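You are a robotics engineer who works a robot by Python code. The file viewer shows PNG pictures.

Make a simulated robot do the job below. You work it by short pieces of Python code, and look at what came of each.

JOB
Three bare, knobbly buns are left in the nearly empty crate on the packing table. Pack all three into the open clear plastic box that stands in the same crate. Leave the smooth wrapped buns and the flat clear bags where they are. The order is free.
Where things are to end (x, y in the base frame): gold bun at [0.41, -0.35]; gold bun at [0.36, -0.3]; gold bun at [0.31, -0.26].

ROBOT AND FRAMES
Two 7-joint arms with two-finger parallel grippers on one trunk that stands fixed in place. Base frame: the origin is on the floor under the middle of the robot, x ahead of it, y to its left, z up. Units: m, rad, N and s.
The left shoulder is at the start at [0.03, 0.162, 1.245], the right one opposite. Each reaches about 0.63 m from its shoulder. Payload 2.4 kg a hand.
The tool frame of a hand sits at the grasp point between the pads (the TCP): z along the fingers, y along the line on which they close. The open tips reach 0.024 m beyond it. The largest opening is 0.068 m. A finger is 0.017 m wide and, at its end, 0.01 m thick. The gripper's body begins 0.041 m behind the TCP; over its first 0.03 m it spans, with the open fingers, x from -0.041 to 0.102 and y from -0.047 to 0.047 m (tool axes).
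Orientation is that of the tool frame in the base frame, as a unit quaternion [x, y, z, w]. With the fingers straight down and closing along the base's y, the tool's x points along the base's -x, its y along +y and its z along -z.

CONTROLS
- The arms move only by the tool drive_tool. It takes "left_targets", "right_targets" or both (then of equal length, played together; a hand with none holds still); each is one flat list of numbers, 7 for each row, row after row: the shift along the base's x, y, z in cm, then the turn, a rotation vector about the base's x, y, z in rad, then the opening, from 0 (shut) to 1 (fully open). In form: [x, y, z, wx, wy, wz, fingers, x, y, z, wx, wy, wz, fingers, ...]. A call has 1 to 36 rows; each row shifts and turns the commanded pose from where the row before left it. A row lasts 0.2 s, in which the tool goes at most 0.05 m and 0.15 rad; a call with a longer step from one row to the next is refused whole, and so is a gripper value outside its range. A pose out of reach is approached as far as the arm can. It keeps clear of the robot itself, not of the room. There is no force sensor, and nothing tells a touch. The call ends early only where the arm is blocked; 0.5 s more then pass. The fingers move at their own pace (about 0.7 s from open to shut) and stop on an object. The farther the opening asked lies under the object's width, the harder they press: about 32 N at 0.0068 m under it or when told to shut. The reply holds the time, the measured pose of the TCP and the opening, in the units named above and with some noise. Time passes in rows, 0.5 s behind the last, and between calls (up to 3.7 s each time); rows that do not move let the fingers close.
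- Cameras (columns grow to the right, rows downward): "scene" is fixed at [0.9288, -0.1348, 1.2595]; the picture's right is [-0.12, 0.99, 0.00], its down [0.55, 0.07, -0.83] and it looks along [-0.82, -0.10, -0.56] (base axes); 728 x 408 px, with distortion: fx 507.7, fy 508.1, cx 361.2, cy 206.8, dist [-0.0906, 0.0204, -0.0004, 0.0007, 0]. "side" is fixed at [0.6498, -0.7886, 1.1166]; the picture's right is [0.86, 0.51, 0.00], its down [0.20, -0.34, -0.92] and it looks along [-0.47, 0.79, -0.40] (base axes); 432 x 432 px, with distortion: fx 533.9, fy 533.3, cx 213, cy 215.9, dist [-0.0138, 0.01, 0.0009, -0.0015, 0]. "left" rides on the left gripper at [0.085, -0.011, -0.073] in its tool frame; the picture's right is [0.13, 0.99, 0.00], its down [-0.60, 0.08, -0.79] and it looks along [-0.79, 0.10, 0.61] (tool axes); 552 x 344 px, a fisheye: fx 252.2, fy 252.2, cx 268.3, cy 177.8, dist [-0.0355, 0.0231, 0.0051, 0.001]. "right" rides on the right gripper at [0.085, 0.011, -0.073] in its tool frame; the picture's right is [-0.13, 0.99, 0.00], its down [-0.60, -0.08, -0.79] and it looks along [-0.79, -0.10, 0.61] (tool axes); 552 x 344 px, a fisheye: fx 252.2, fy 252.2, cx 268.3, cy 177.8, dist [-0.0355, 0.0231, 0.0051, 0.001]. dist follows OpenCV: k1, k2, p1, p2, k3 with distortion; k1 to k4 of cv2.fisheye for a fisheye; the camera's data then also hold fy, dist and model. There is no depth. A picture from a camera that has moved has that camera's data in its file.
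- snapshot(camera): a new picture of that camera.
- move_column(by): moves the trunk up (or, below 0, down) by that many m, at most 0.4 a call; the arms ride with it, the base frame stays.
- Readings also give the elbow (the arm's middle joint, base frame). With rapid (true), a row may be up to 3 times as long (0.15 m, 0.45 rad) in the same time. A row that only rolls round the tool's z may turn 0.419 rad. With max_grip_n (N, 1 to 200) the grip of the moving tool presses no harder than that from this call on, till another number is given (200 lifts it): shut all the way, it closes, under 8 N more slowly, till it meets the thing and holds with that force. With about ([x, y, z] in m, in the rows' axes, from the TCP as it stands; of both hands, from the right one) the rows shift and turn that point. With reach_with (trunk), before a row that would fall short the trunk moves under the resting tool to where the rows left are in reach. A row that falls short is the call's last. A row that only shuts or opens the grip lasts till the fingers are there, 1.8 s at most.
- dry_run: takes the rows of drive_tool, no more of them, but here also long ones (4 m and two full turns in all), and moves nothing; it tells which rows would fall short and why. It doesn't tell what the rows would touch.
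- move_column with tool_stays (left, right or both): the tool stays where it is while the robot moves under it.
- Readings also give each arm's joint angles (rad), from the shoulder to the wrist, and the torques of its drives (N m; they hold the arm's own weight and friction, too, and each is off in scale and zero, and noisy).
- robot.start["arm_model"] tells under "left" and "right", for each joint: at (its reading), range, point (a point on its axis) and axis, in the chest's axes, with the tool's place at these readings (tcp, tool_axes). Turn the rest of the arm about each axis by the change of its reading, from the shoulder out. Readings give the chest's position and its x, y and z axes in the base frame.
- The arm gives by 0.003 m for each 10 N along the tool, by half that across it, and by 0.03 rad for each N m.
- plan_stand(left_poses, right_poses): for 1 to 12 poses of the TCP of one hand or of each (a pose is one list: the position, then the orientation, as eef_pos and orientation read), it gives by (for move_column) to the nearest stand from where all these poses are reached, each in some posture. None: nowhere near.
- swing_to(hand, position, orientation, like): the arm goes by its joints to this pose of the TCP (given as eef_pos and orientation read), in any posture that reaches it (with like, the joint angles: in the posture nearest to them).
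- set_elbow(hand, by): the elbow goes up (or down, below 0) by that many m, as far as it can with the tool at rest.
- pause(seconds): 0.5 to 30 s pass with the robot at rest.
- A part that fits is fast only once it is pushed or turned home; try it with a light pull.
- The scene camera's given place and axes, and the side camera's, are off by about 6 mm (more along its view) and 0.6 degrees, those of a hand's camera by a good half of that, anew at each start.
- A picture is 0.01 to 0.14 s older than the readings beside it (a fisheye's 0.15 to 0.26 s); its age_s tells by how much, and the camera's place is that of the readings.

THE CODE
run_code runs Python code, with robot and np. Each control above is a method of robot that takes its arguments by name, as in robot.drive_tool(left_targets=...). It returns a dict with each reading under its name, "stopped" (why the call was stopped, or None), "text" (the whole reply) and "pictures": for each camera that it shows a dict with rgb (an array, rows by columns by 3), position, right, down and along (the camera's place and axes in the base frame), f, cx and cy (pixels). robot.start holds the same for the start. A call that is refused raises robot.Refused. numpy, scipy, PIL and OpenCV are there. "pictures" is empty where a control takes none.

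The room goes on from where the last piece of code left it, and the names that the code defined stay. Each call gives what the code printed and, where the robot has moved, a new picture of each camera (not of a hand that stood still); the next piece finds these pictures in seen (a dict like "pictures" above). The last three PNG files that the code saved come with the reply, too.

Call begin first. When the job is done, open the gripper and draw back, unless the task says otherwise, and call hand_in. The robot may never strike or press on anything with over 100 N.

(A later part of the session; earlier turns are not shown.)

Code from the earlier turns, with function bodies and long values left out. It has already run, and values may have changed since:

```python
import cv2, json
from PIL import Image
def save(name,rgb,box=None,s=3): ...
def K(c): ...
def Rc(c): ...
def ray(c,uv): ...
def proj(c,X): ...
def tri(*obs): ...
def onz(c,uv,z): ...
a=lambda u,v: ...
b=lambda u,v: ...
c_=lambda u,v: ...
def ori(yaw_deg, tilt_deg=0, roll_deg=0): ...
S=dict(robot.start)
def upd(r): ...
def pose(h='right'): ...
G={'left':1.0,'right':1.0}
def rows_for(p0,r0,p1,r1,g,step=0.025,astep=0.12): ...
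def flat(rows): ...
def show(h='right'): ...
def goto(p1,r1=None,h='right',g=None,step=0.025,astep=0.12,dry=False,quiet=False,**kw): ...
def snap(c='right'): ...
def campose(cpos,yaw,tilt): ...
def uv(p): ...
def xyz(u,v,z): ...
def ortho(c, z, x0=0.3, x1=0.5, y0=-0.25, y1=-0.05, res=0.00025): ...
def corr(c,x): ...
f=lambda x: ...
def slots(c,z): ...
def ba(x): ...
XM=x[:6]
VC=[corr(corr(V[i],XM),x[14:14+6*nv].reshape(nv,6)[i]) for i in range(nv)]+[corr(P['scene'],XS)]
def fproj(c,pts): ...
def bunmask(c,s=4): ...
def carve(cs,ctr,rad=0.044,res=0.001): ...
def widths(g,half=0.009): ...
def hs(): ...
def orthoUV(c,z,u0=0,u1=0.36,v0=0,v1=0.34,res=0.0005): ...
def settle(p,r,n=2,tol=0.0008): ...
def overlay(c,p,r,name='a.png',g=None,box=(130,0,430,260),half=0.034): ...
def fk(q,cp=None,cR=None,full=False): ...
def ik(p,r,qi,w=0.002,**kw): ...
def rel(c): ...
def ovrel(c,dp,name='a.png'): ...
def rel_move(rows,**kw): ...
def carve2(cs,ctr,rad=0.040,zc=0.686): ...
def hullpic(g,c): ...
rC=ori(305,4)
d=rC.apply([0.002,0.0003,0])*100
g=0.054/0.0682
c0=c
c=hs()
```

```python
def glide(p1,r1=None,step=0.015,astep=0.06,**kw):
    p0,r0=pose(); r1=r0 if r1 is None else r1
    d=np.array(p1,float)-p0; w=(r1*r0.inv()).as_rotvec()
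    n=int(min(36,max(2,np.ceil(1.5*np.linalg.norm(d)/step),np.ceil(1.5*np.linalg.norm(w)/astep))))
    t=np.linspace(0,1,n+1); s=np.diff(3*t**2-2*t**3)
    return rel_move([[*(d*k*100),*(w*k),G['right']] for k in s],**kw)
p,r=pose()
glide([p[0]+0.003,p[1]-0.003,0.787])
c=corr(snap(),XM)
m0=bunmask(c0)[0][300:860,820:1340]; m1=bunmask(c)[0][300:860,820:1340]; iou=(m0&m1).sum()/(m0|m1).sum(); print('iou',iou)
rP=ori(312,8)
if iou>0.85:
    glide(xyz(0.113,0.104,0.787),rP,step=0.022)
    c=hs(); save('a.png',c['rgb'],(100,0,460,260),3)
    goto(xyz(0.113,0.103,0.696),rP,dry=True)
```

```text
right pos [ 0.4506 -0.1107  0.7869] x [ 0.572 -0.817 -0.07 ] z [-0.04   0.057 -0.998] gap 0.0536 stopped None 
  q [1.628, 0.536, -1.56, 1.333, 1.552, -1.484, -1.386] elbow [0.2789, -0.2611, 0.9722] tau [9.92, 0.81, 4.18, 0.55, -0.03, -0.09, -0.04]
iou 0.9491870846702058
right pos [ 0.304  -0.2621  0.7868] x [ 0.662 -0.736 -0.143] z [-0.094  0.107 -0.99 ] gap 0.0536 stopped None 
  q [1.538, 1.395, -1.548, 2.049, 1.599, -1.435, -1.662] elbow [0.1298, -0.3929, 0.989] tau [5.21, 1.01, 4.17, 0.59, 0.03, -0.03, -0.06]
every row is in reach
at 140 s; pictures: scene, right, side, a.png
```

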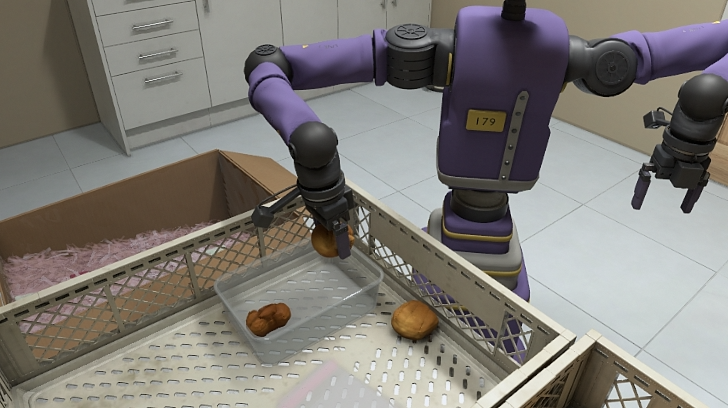

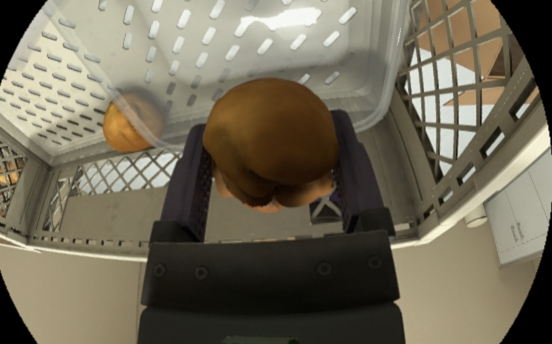

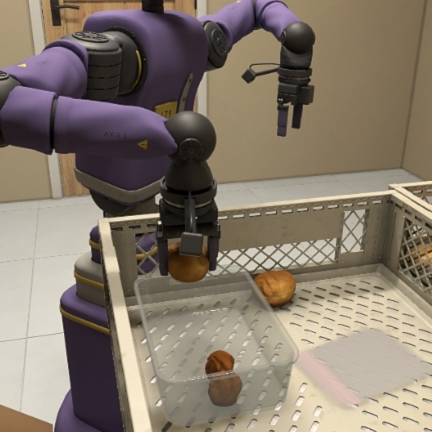

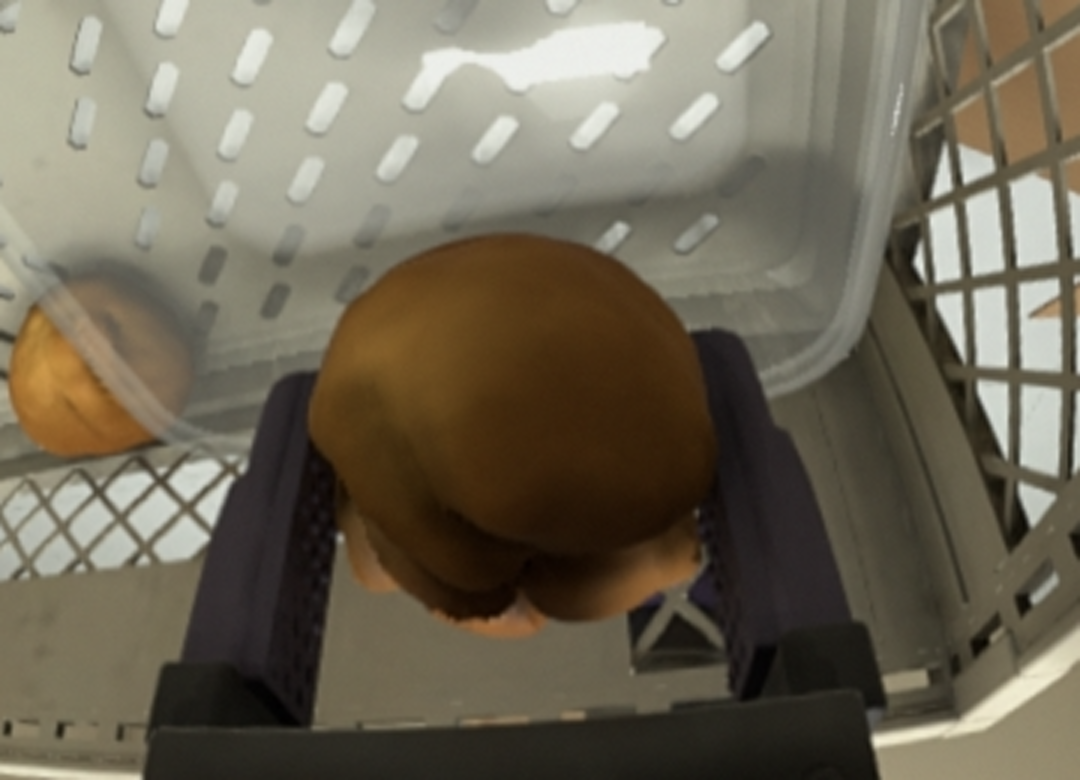

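```python
glide(xyz(0.113,0.107,0.73),rP)
glide(xyz(0.113,0.1025,0.696),rP,step=0.008)
c=hs(); save('a.png',c['rgb'],(100,0,460,260),3)
rel_move([[0,0,0,0,0,0,1.0]]*3)
p,r=pose(); glide(p+[0.002,-0.002,0.08],r)
goto(xyz(0.125,0.17,0.83),ori(315,-20))
c=hs(); Image.fromarray(orthoUV(c,0.686,0.02,0.32,0.0,0.30,0.0003)).save('b.png')
```

```text
right pos [ 0.3104 -0.2635  0.7302] x [ 0.662 -0.737 -0.138] z [-0.096  0.099 -0.99 ] gap 0.0536 stopped None 
  q [1.401, 1.318, -1.614, 1.937, 1.492, -1.269, -1.691] elbow [0.1424, -0.3883, 0.971] tau [5.55, 2.12, 3.94, 1.1, -0.05, -0.1, -0.03]
right pos [ 0.3046 -0.2594  0.6971] x [ 0.662 -0.736 -0.142] z [-0.091  0.108 -0.99 ] gap 0.0537 stopped None 
  q [1.312, 1.283, -1.649, 1.897, 1.433, -1.155, -1.684] elbow [0.1467, -0.383, 0.9584] tau [4.94, 1.82, 3.47, 0.67, -0.1, 0.21, -0.05]
right pos [ 0.3049 -0.2593  0.697 ] x [ 0.663 -0.735 -0.143] z [-0.094  0.107 -0.99 ] gap 0.0675 stopped None 
  q [1.314, 1.281, -1.649, 1.895, 1.433, -1.159, -1.684] elbow [0.1457, -0.3853, 0.957] tau [4.3, 3.17, 3.04, 0.9, 0.01, -0.15, -0.06]
right pos [ 0.3075 -0.2623  0.7754] x [ 0.662 -0.736 -0.141] z [-0.092  0.107 -0.99 ] gap 0.0676 stopped None 
  q [1.464, 1.381, -1.511, 2.03, 1.571, -1.408, -1.669] elbow [0.1301, -0.3932, 0.9842] tau [5.44, 2.02, 4.25, 0.33, 0.11, -0.1, -0.1]
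right pos [ 0.3594 -0.2986  0.8309] x [ 0.661 -0.665  0.347] z [ 0.246 -0.245 -0.938] gap 0.0676 stopped None 
  q [1.578, 1.365, -1.438, 2.121, 1.171, -1.548, -1.592] elbow [0.1347, -0.3919, 0.9909] tau [4.71, 1.5, 4.1, 0.5, -0.38, 0.08, -0.03]
at 149 s; pictures: scene, right, side, a.png, b.png
```

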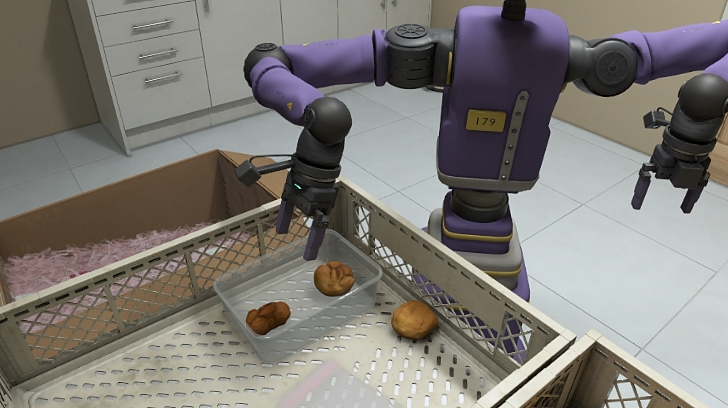

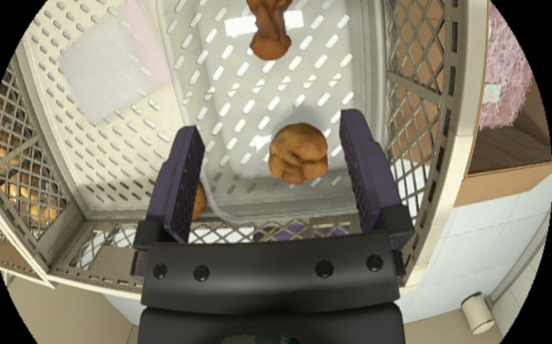

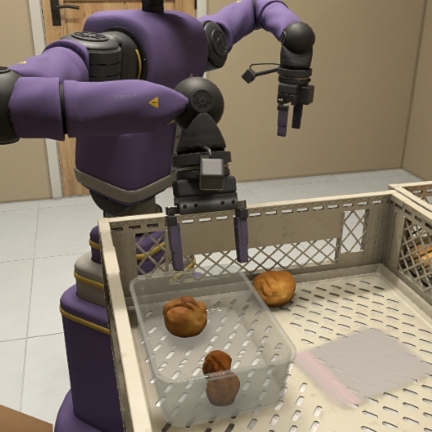

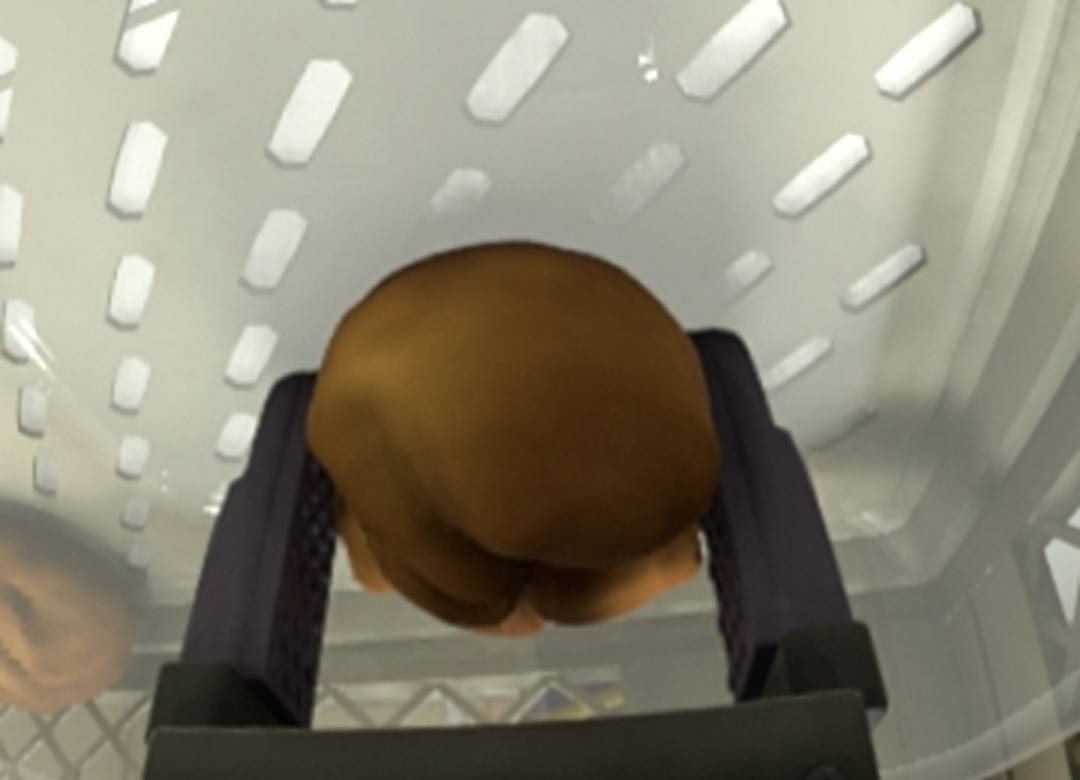

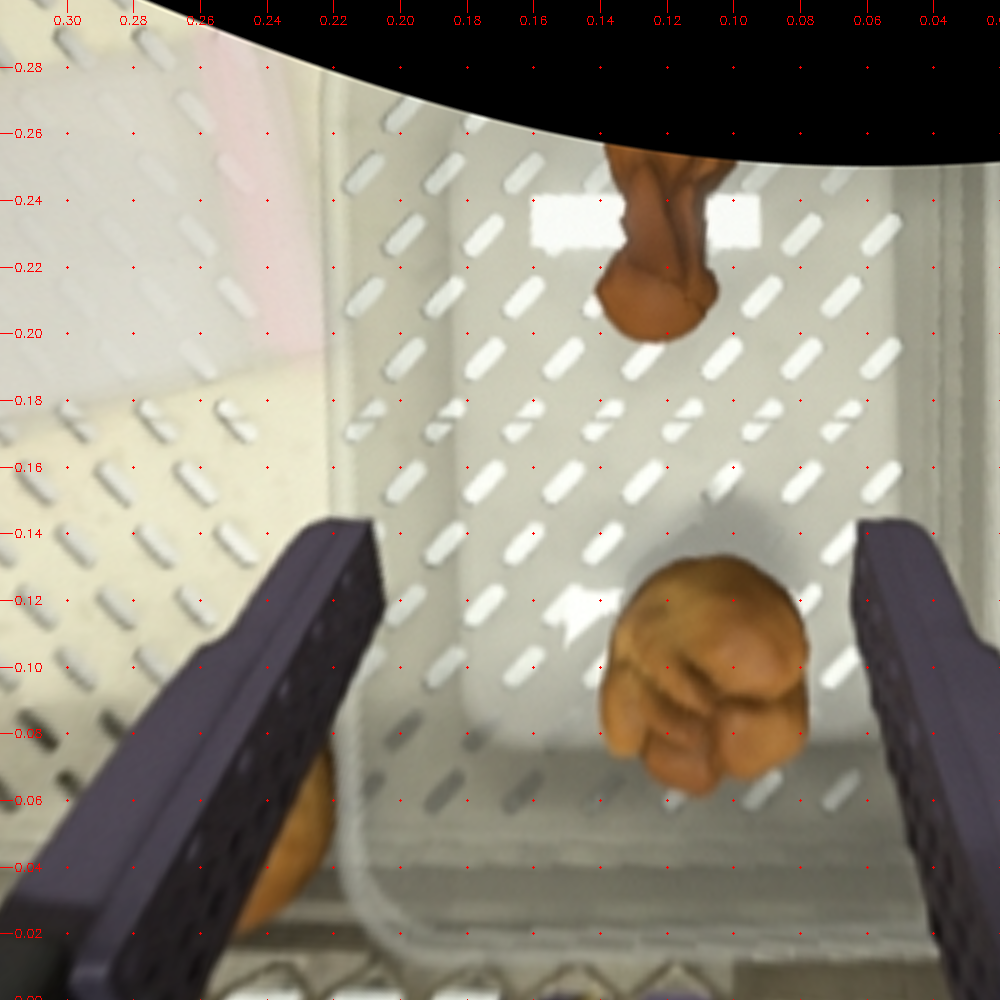

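```python
M=[]
goto(xyz(0.26,0.11,0.83),ori(315,-20),quiet=True)
goto(xyz(0.26,0.075,0.815),ori(315,-20)); M.append(hs())
goto(xyz(0.26,0.10,0.77),ori(315,-8)); M.append(hs())
goto(xyz(0.26,0.10,0.80),ori(315,-8),quiet=True)
goto(xyz(0.25,0.085,0.80),ori(245,-10)); M.append(hs())
goto(xyz(0.29,0.09,0.80),ori(365,-10)); M.append(hs())
Image.fromarray(np.hstack([orthoUV(c,0.686,0.20,0.32,0.0,0.12,0.00025) for c in M])).save('a.png')
ims=[cv2.resize(c['rgb'][:200,150:400],None,fx=3,fy=3,interpolation=cv2.INTER_CUBIC) for c in M]
Image.fromarray(np.vstack([np.hstack(ims[:2]),np.hstack(ims[2:])])).save('b.png')
HB=carve2(M+[VC[3],VC[4],VC[5]],(0.372,-0.121),0.045); print('B'); widths(HB)
```

```text
right pos [ 0.3903 -0.1413  0.8153] x [ 0.665 -0.662  0.345] z [ 0.249 -0.239 -0.939] gap 0.0676 stopped None 
  q [1.628, 0.74, -1.548, 2.012, 1.152, -1.714, -1.107] elbow [0.2551, -0.304, 0.9779] tau [8.02, 0.91, 4.17, 0.45, -0.28, -0.12, -0.1]
right pos [ 0.4071 -0.1551  0.7705] x [ 0.696 -0.705  0.133] z [ 0.091 -0.097 -0.991] gap 0.0676 stopped None 
  q [1.515, 0.77, -1.524, 1.765, 1.255, -1.522, -1.344] elbow [0.2473, -0.3085, 0.9553] tau [8.39, 1.25, 4.21, 1.01, -0.24, -0.04, -0.02]
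right pos [ 0.3909 -0.1498  0.7996] x [-0.42  -0.891  0.172] z [-0.074 -0.155 -0.985] gap 0.0676 stopped None 
  q [1.576, 0.709, -1.47, 1.721, 1.419, -1.751, -0.127] elbow [0.2582, -0.2978, 0.9673] tau [7.95, 0.14, 4.26, 0.43, 0.0, -0.24, -0.08]
right pos [ 0.4222 -0.1284  0.8016] x [0.98  0.088 0.178] z [ 0.177  0.02  -0.984] gap 0.0676 stopped None 
  q [1.634, 0.761, -1.545, 1.798, 1.333, -1.429, -2.182] elbow [0.2551, -0.3086, 0.977] tau [8.69, 0.11, 4.28, 0.44, -0.23, 0.01, -0.02]
B
centre [ 0.367  -0.119   0.6907] uv [0.2567 0.046 ] top 0.7187 mean [ 0.3718 -0.1212  0.6859]
  dir 0 w 0.0745 mid 0.0000  z of ends 0.671 0.684
  dir 15 w 0.0735 mid 0.0002  z of ends 0.670 0.686
  dir 30 w 0.0676 mid 0.0024  z of ends 0.678 0.688
  dir 45 w 0.0656 mid 0.0014  z of ends 0.677 0.691
  dir 60 w 0.0697 mid 0.0022  z of ends 0.675 0.686
  dir 75 w 0.0730 mid 0.0009  z of ends 0.678 0.682
  dir 90 w 0.0745 mid 0.0000  z of ends 0.677 0.671
  dir 105 w 0.0772 mid -0.0011  z of ends 0.687 0.668
  dir 120 w 0.0785 mid -0.0024  z of ends 0.699 0.668
  dir 135 w 0.0769 mid -0.0028  z of ends 0.697 0.667
  dir 150 w 0.0737 mid -0.0013  z of ends 0.687 0.668
  dir 165 w 0.0736 mid -0.0004  z of ends 0.682 0.669
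at 162 s; pictures: scene, right, side, a.png, b.png
```

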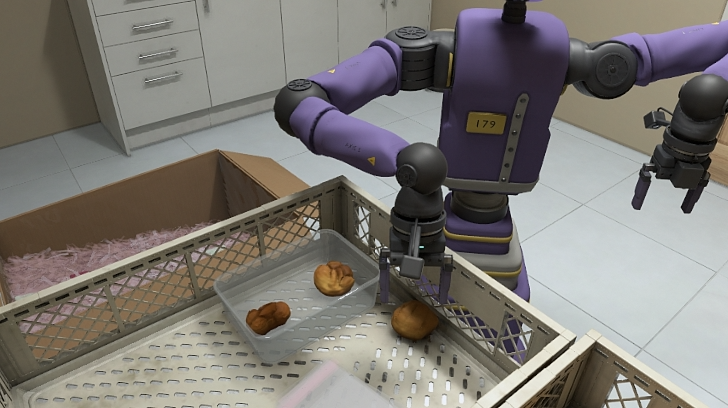

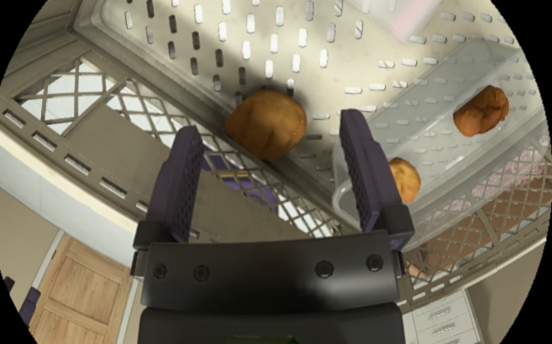

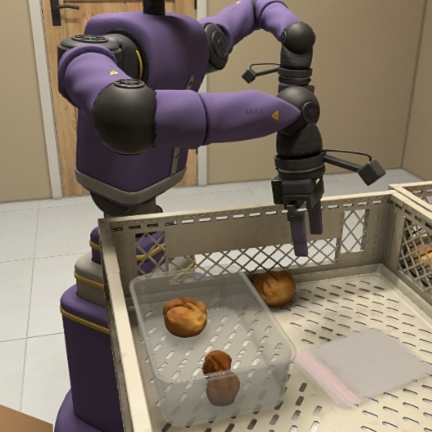

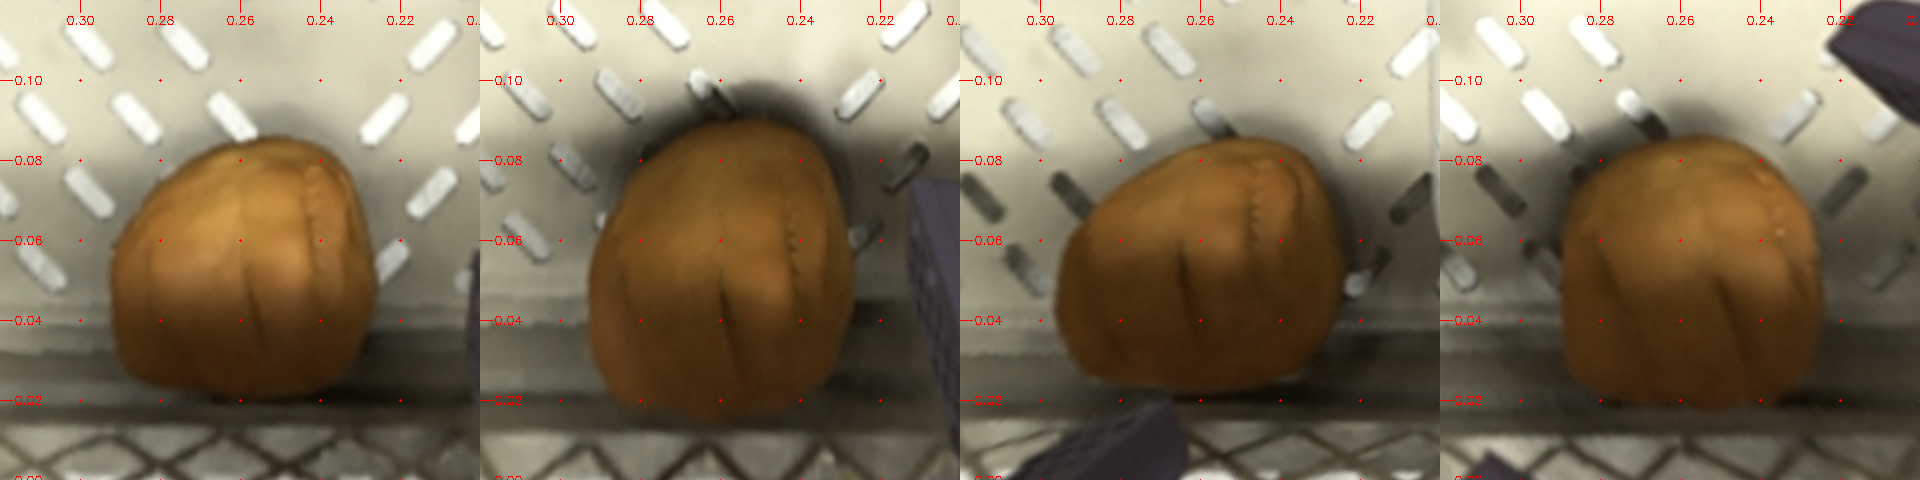

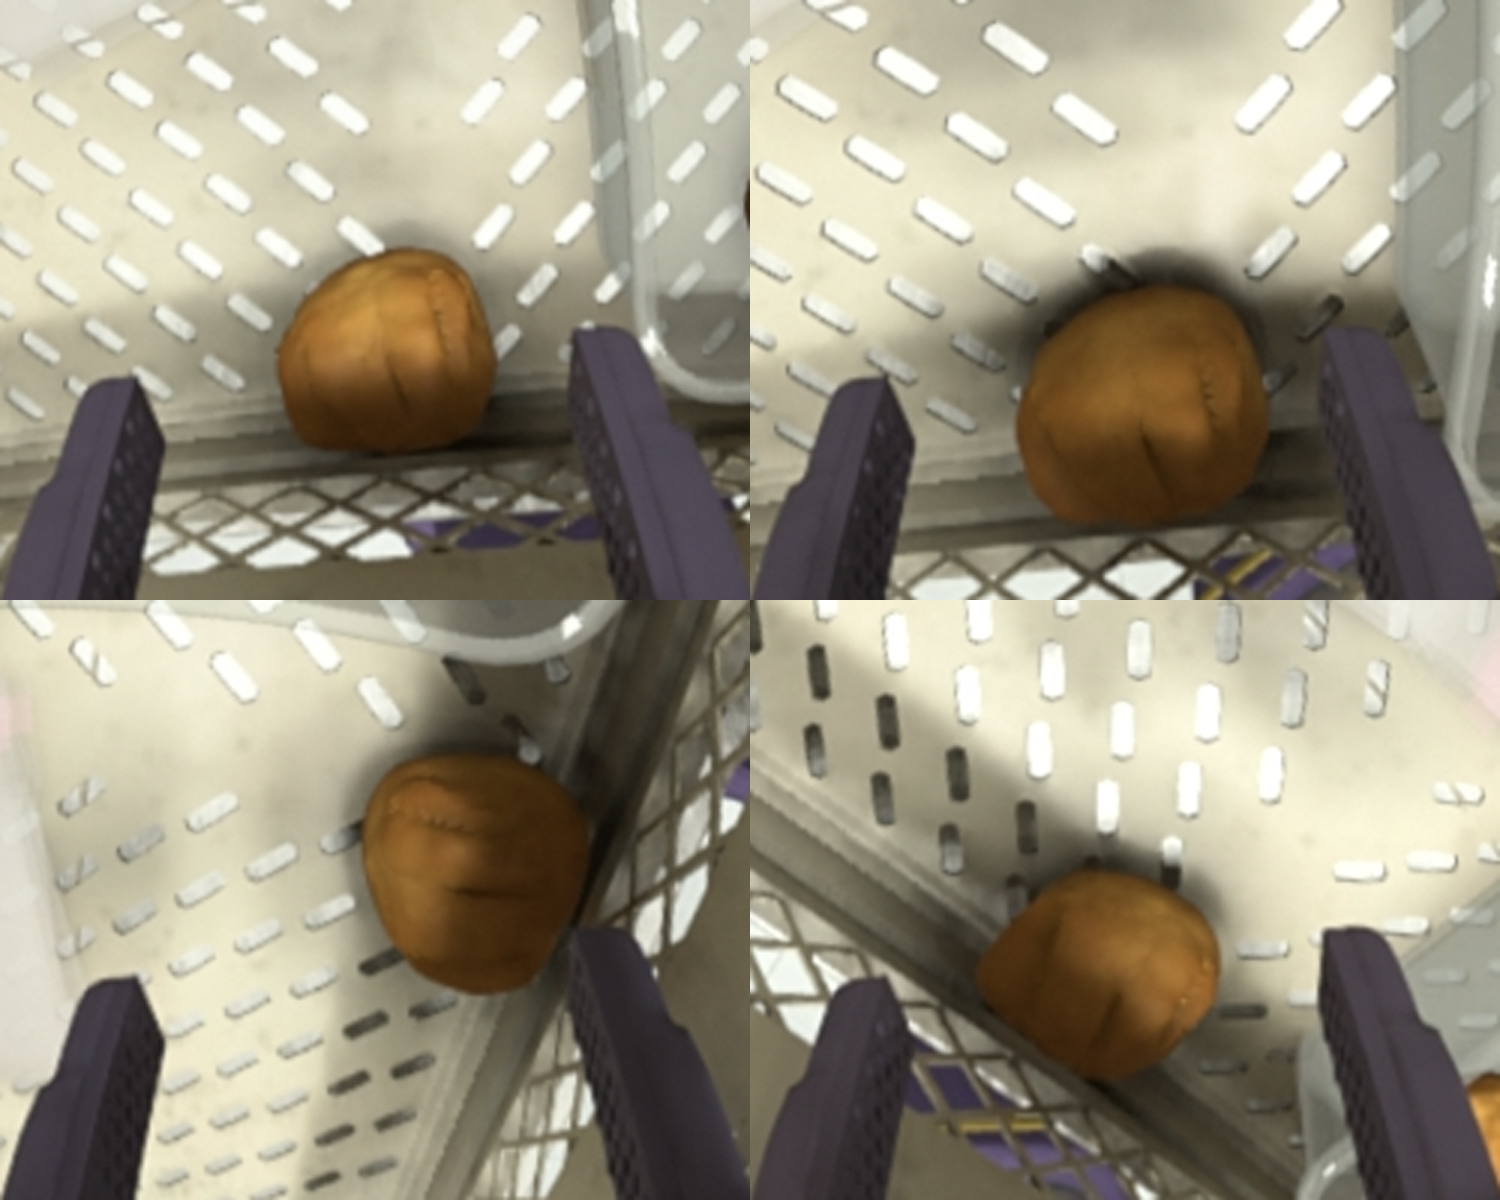

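```python
Image.fromarray(np.hstack([orthoUV(c,0.805,0.16,0.40,-0.04,0.08,0.0004) for c in (VC[2],VC[3],VC[5])])).save('b.png')
rB=ori(311,18); pB=xyz(0.2590,0.057,0.6925); zB=rB.apply([0,0,1.])
t=rB.inv().apply(HB-pB); k=(np.abs(t[:,0])<0.009)&(t[:,2]<0.024); print('y range',t[k,1].min(),t[k,1].max(),'x',t[:,0].min(),t[:,0].max())
for nm,pt in dict(tipback=[-.0075,0.04,.024],tipfront=[.0075,0.04,.024],motor=[-.041,-0.016,-.041],cam=[.102,.028,-.06],fingerbase=[0,.047,-.04]).items():
    w=pB+rB.apply(pt); print(nm,uv(w),w[2].round(4))
goto(pB-0.11*zB,rB)
goto(pB,rB,dry=True)
goto(pB-0.058*zB,rB,step=0.012)
c=hs(); ovrel(c,zB*((pB-pose()[0])@zB)); cB=c
HB=carve2(M+[VC[3],VC[4],VC[5],cB],(0.372,-0.121),0.045);t=rB.inv().apply(HB-pB); k=(np.abs(t[:,0])<0.009)&(t[:,2]<0.024); print('y range',t[k,1].min(),t[k,1].max()); print(rB.inv().apply(pose()[0]-pB))
```

```text
y range -0.031563088497526016 0.034417423589839784 x -0.03635691076511483 0.031685091347125154
tipback [0.2201 0.0397] 0.672
tipfront [0.2191 0.0539] 0.6674
motor [0.2768 0.0319] 0.7442
cam [0.223  0.1703] 0.718
fingerbase [0.2113 0.0661] 0.7305
right pos [ 0.3977 -0.1493  0.7957] x [ 0.625 -0.713 -0.318] z [-0.211  0.238 -0.948] gap 0.0676 stopped None 
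  q [1.553, 0.799, -1.454, 1.524, 1.759, -1.543, -1.581] elbow [0.2434, -0.3153, 0.9639] tau [8.14, 1.18, 4.3, 0.43, 0.23, -0.09, -0.06]
every row is in reach
right pos [ 0.3882 -0.1396  0.7473] x [ 0.621 -0.722 -0.304] z [-0.199  0.23  -0.953] gap 0.0676 stopped None 
  q [1.44, 0.784, -1.487, 1.548, 1.669, -1.419, -1.559] elbow [0.2437, -0.3114, 0.9429] tau [8.0, 1.49, 4.04, 1.0, 0.11, 0.06, -0.02]
y range -0.031563088497526016 0.034417423589839784
[ 0.00076137  0.00059954 -0.05786751]
at 166 s; pictures: scene, right, side, b.png, a.png
```

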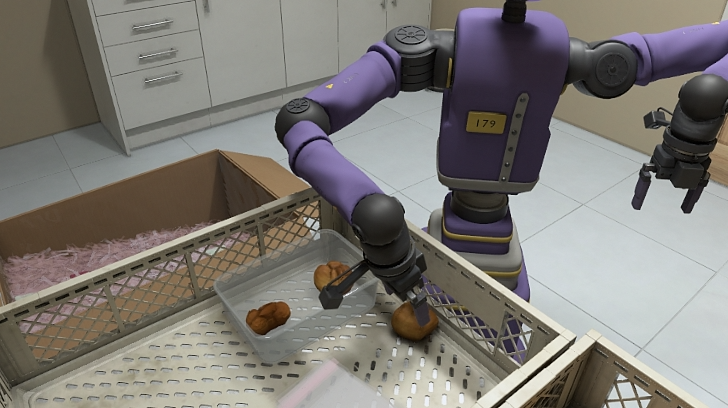

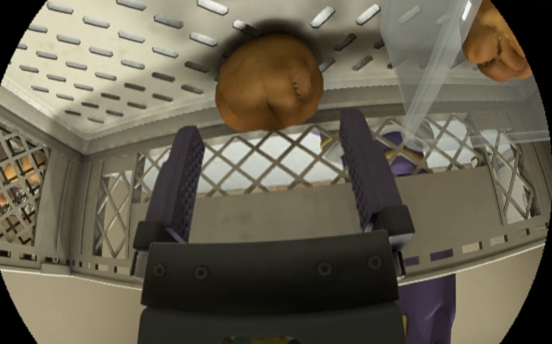

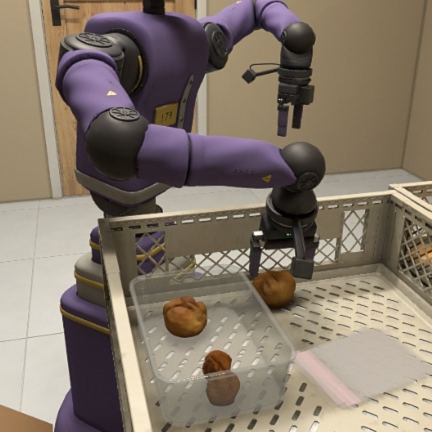

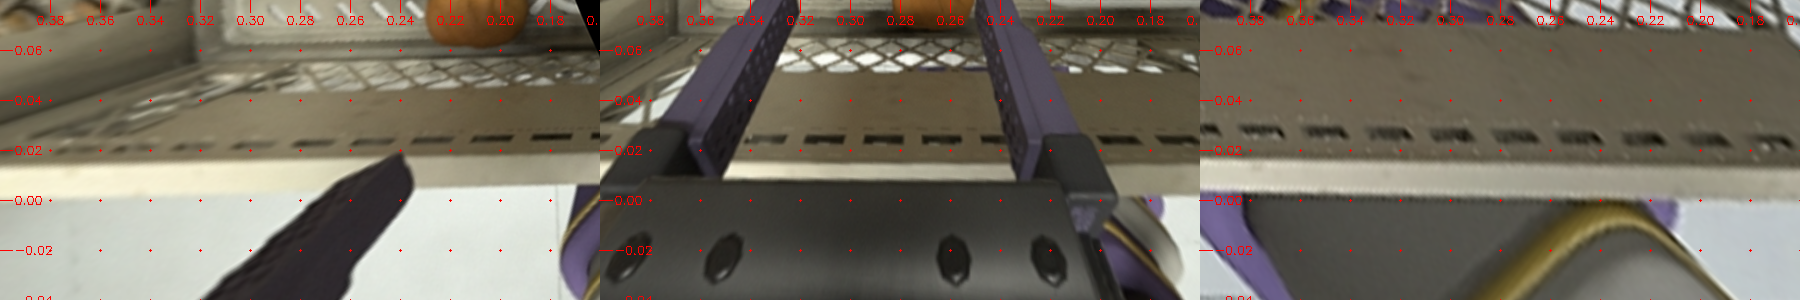

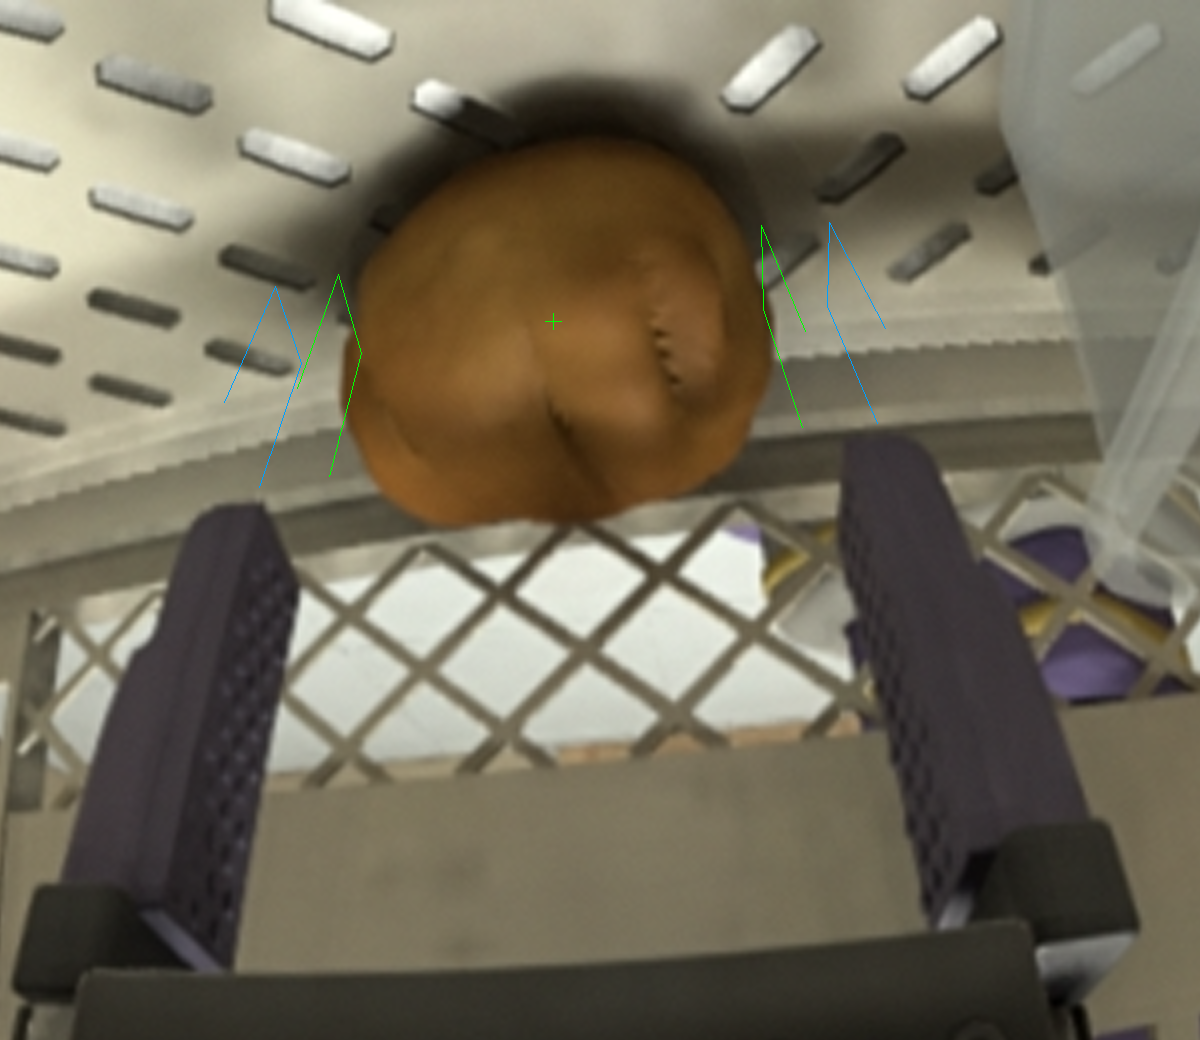

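```python
def tmove(dt,n,g=None,**kw):
    d=pose()[1].apply(dt)*100/n
    return rel_move([[*d,0,0,0,G['right'] if g is None else g]]*n,**kw)
tmove([0,0.0005,0.030],6,1.0,max_grip_n=20)
c=hs(); ovrel(c,zB*((pB-pose()[0])@zB)); print(rB.inv().apply(pose()[0]-pB))
```

```text
right pos [ 0.3826 -0.1321  0.7187] x [ 0.621 -0.722 -0.304] z [-0.199  0.23  -0.953] gap 0.0676 stopped None 
  q [1.384, 0.752, -1.532, 1.522, 1.632, -1.335, -1.562] elbow [0.2453, -0.3083, 0.9335] tau [8.48, 1.45, 4.12, 1.28, 0.12, -0.05, -0.02]
[ 7.21852750e-04 -9.45336382e-05 -2.77828545e-02]
at 168 s; pictures: scene, right, side, a.png
```

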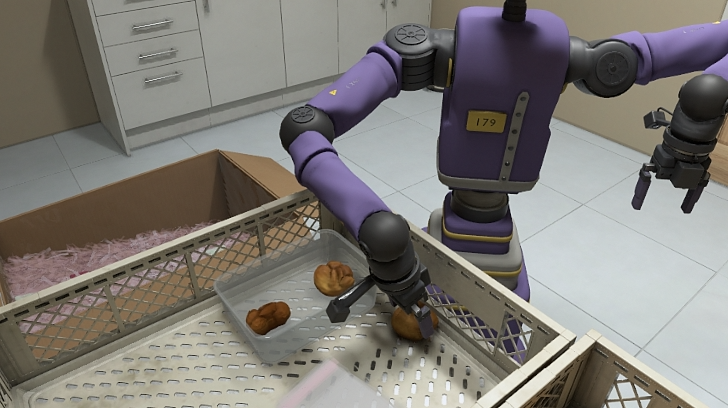

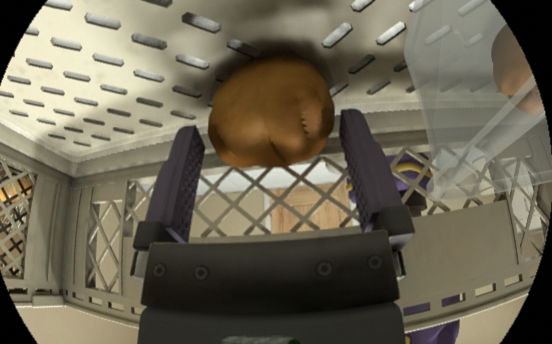

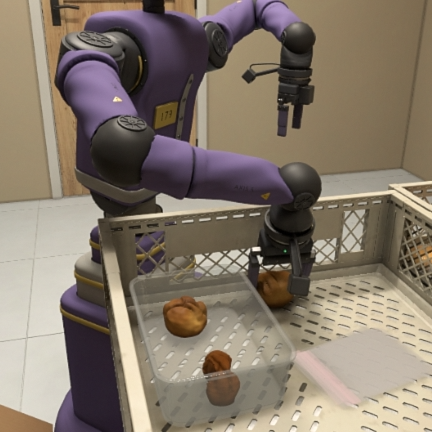

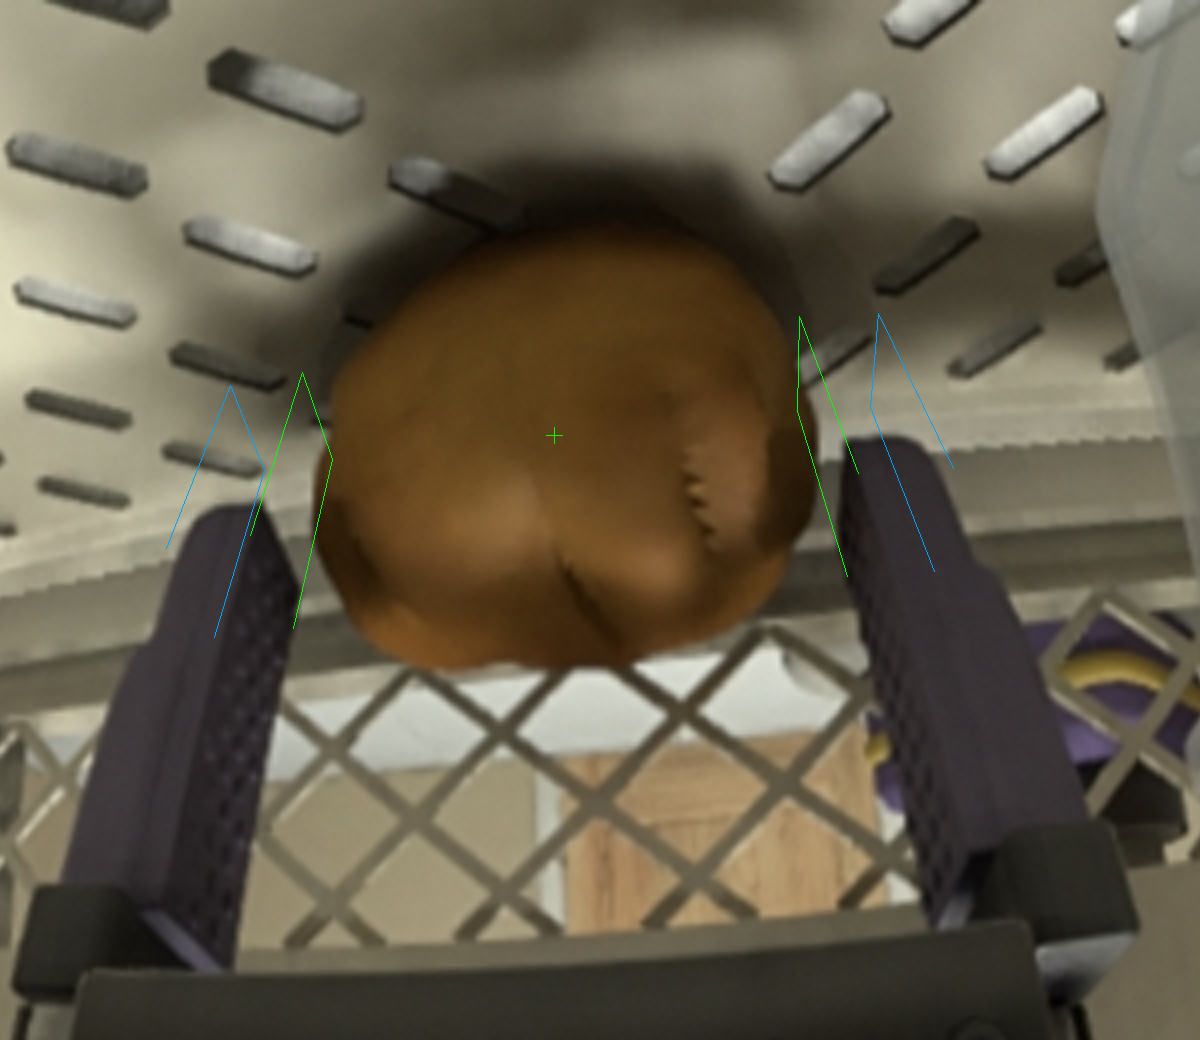

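```python
tmove([0,0.0003,0.014],4,1.0)
c=hs(); ovrel(c,zB*((pB-pose()[0])@zB)); print(rB.inv().apply(pose()[0]-pB))
```

```text
right pos [ 0.3797 -0.1306  0.7067] x [ 0.621 -0.722 -0.304] z [-0.199  0.23  -0.953] gap 0.0676 stopped None 
  q [1.356, 0.74, -1.539, 1.511, 1.613, -1.307, -1.564] elbow [0.2418, -0.3008, 0.9272] tau [7.87, 1.58, 3.92, 1.29, 0.08, 0.01, -0.02]
[ 0.00154395  0.00111004 -0.01543242]
at 170 s; pictures: scene, right, side, a.png
```

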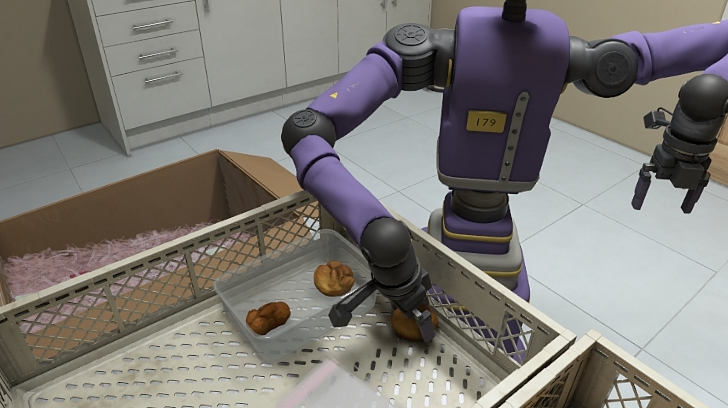

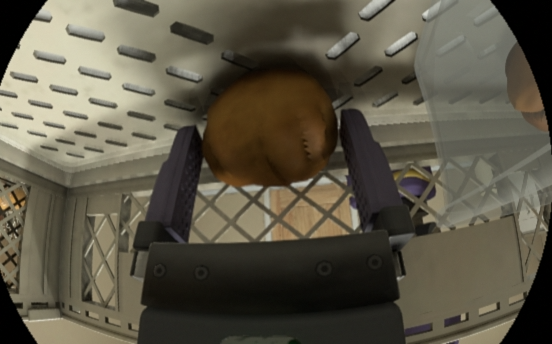

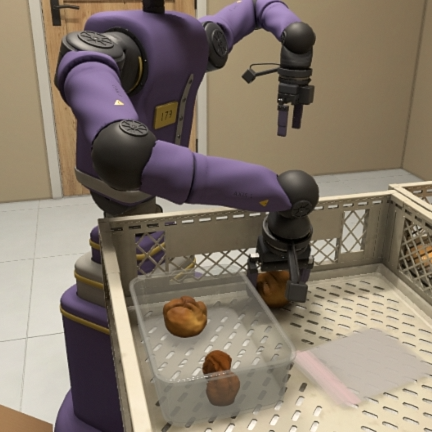

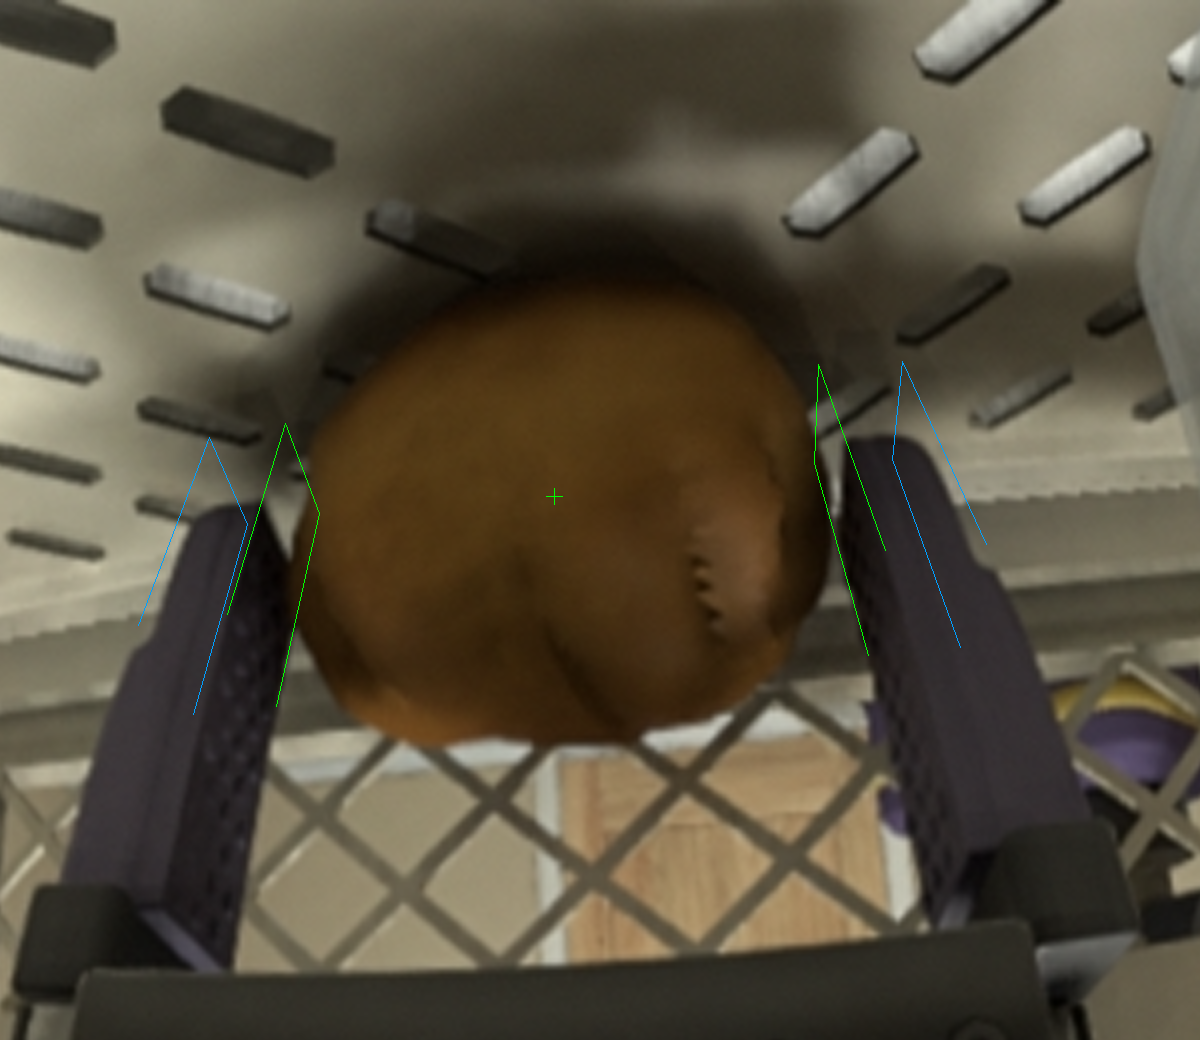

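```python
tmove([-0.001,-0.0007,0.0135],4,1.0)
c=hs(); ovrel(c,[0,0,0]); print(rB.inv().apply(pose()[0]-pB)); cBo=c
```

```text
right pos [ 0.3743 -0.1264  0.6936] x [ 0.621 -0.722 -0.304] z [-0.199  0.23  -0.953] gap 0.0676 stopped None 
  q [1.326, 0.726, -1.548, 1.503, 1.59, -1.278, -1.559] elbow [0.2411, -0.3002, 0.9193] tau [8.07, 1.64, 3.47, 1.4, 0.2, -0.01, -0.04]
[-0.0007919   0.00243002 -0.00089931]
at 171 s; pictures: scene, right, side, a.png
```

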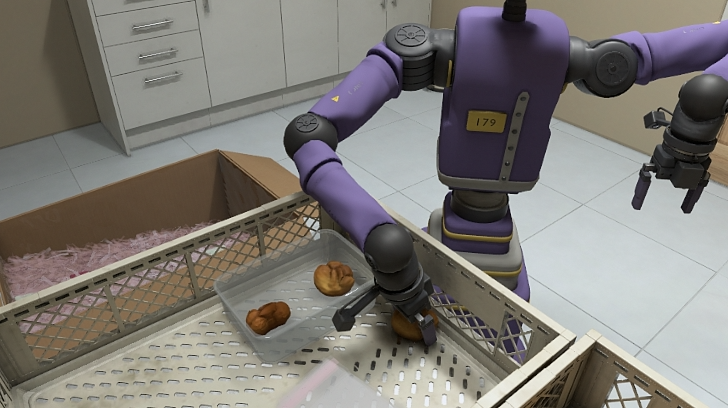

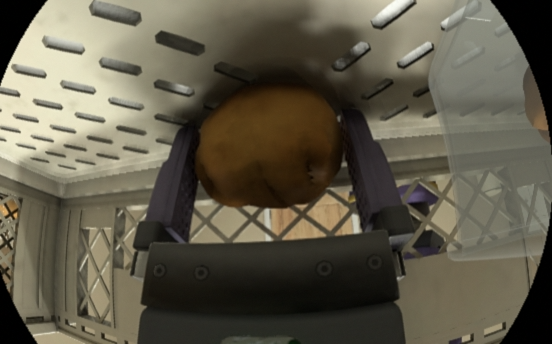

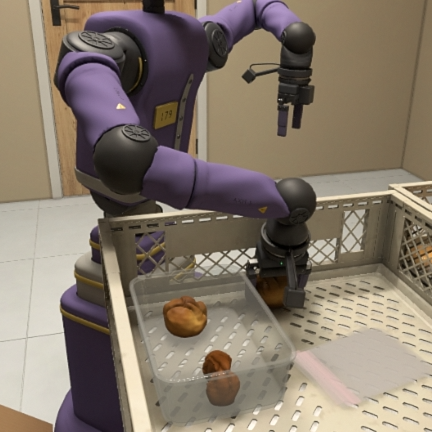

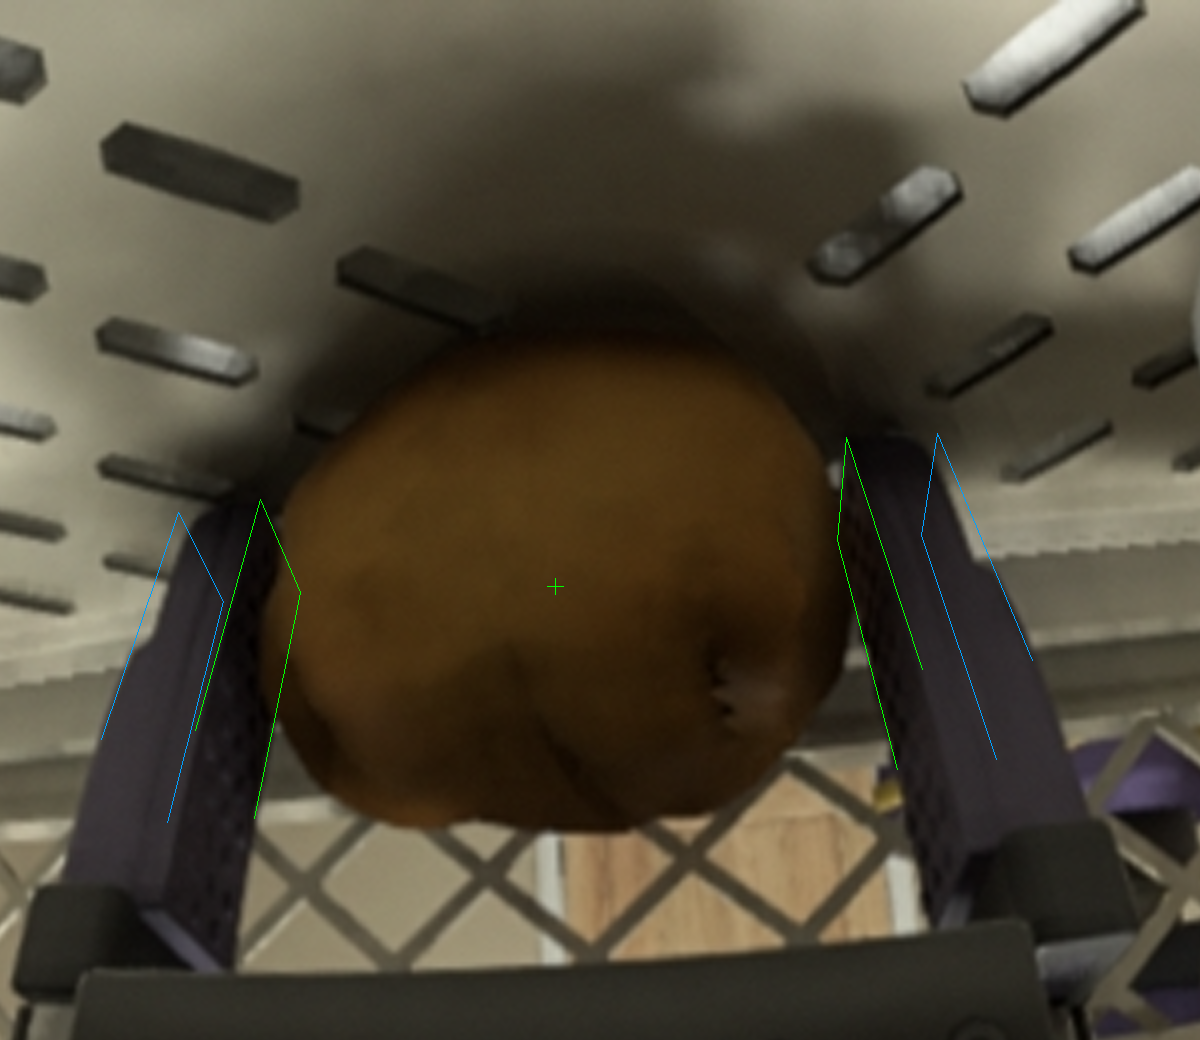

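```python
g=0.057/0.0682
rel_move([[0,0,0,0,0,0,g]]*3,max_grip_n=1.5)
c0=hs()
tmove([0,0,-0.014],4)
robot.pause(seconds=0.5); c=hs()
Image.fromarray(cv2.resize(np.hstack([c0['rgb'][40:250,150:400],c['rgb'][40:250,150:400]]),None,fx=3.5,fy=3.5,interpolation=cv2.INTER_CUBIC)).save('a.png')
```

```text
right pos [ 0.3744 -0.1262  0.6936] x [ 0.621 -0.721 -0.307] z [-0.2    0.233 -0.952] gap 0.057 stopped None 
  q [1.326, 0.724, -1.546, 1.501, 1.59, -1.278, -1.559] elbow [0.2419, -0.3015, 0.9201] tau [7.33, 0.85, 3.41, 0.76, 0.05, 0.03, -0.05]
right pos [ 0.3782 -0.1295  0.7058] x [ 0.622 -0.721 -0.306] z [-0.201  0.231 -0.952] gap 0.057 stopped None 
  q [1.351, 0.744, -1.532, 1.522, 1.606, -1.311, -1.555] elbow [0.2429, -0.3024, 0.9277] tau [8.06, 1.2, 4.09, 0.9, 0.2, -0.06, -0.08]
at 175 s; pictures: scene, right, side, a.png
```

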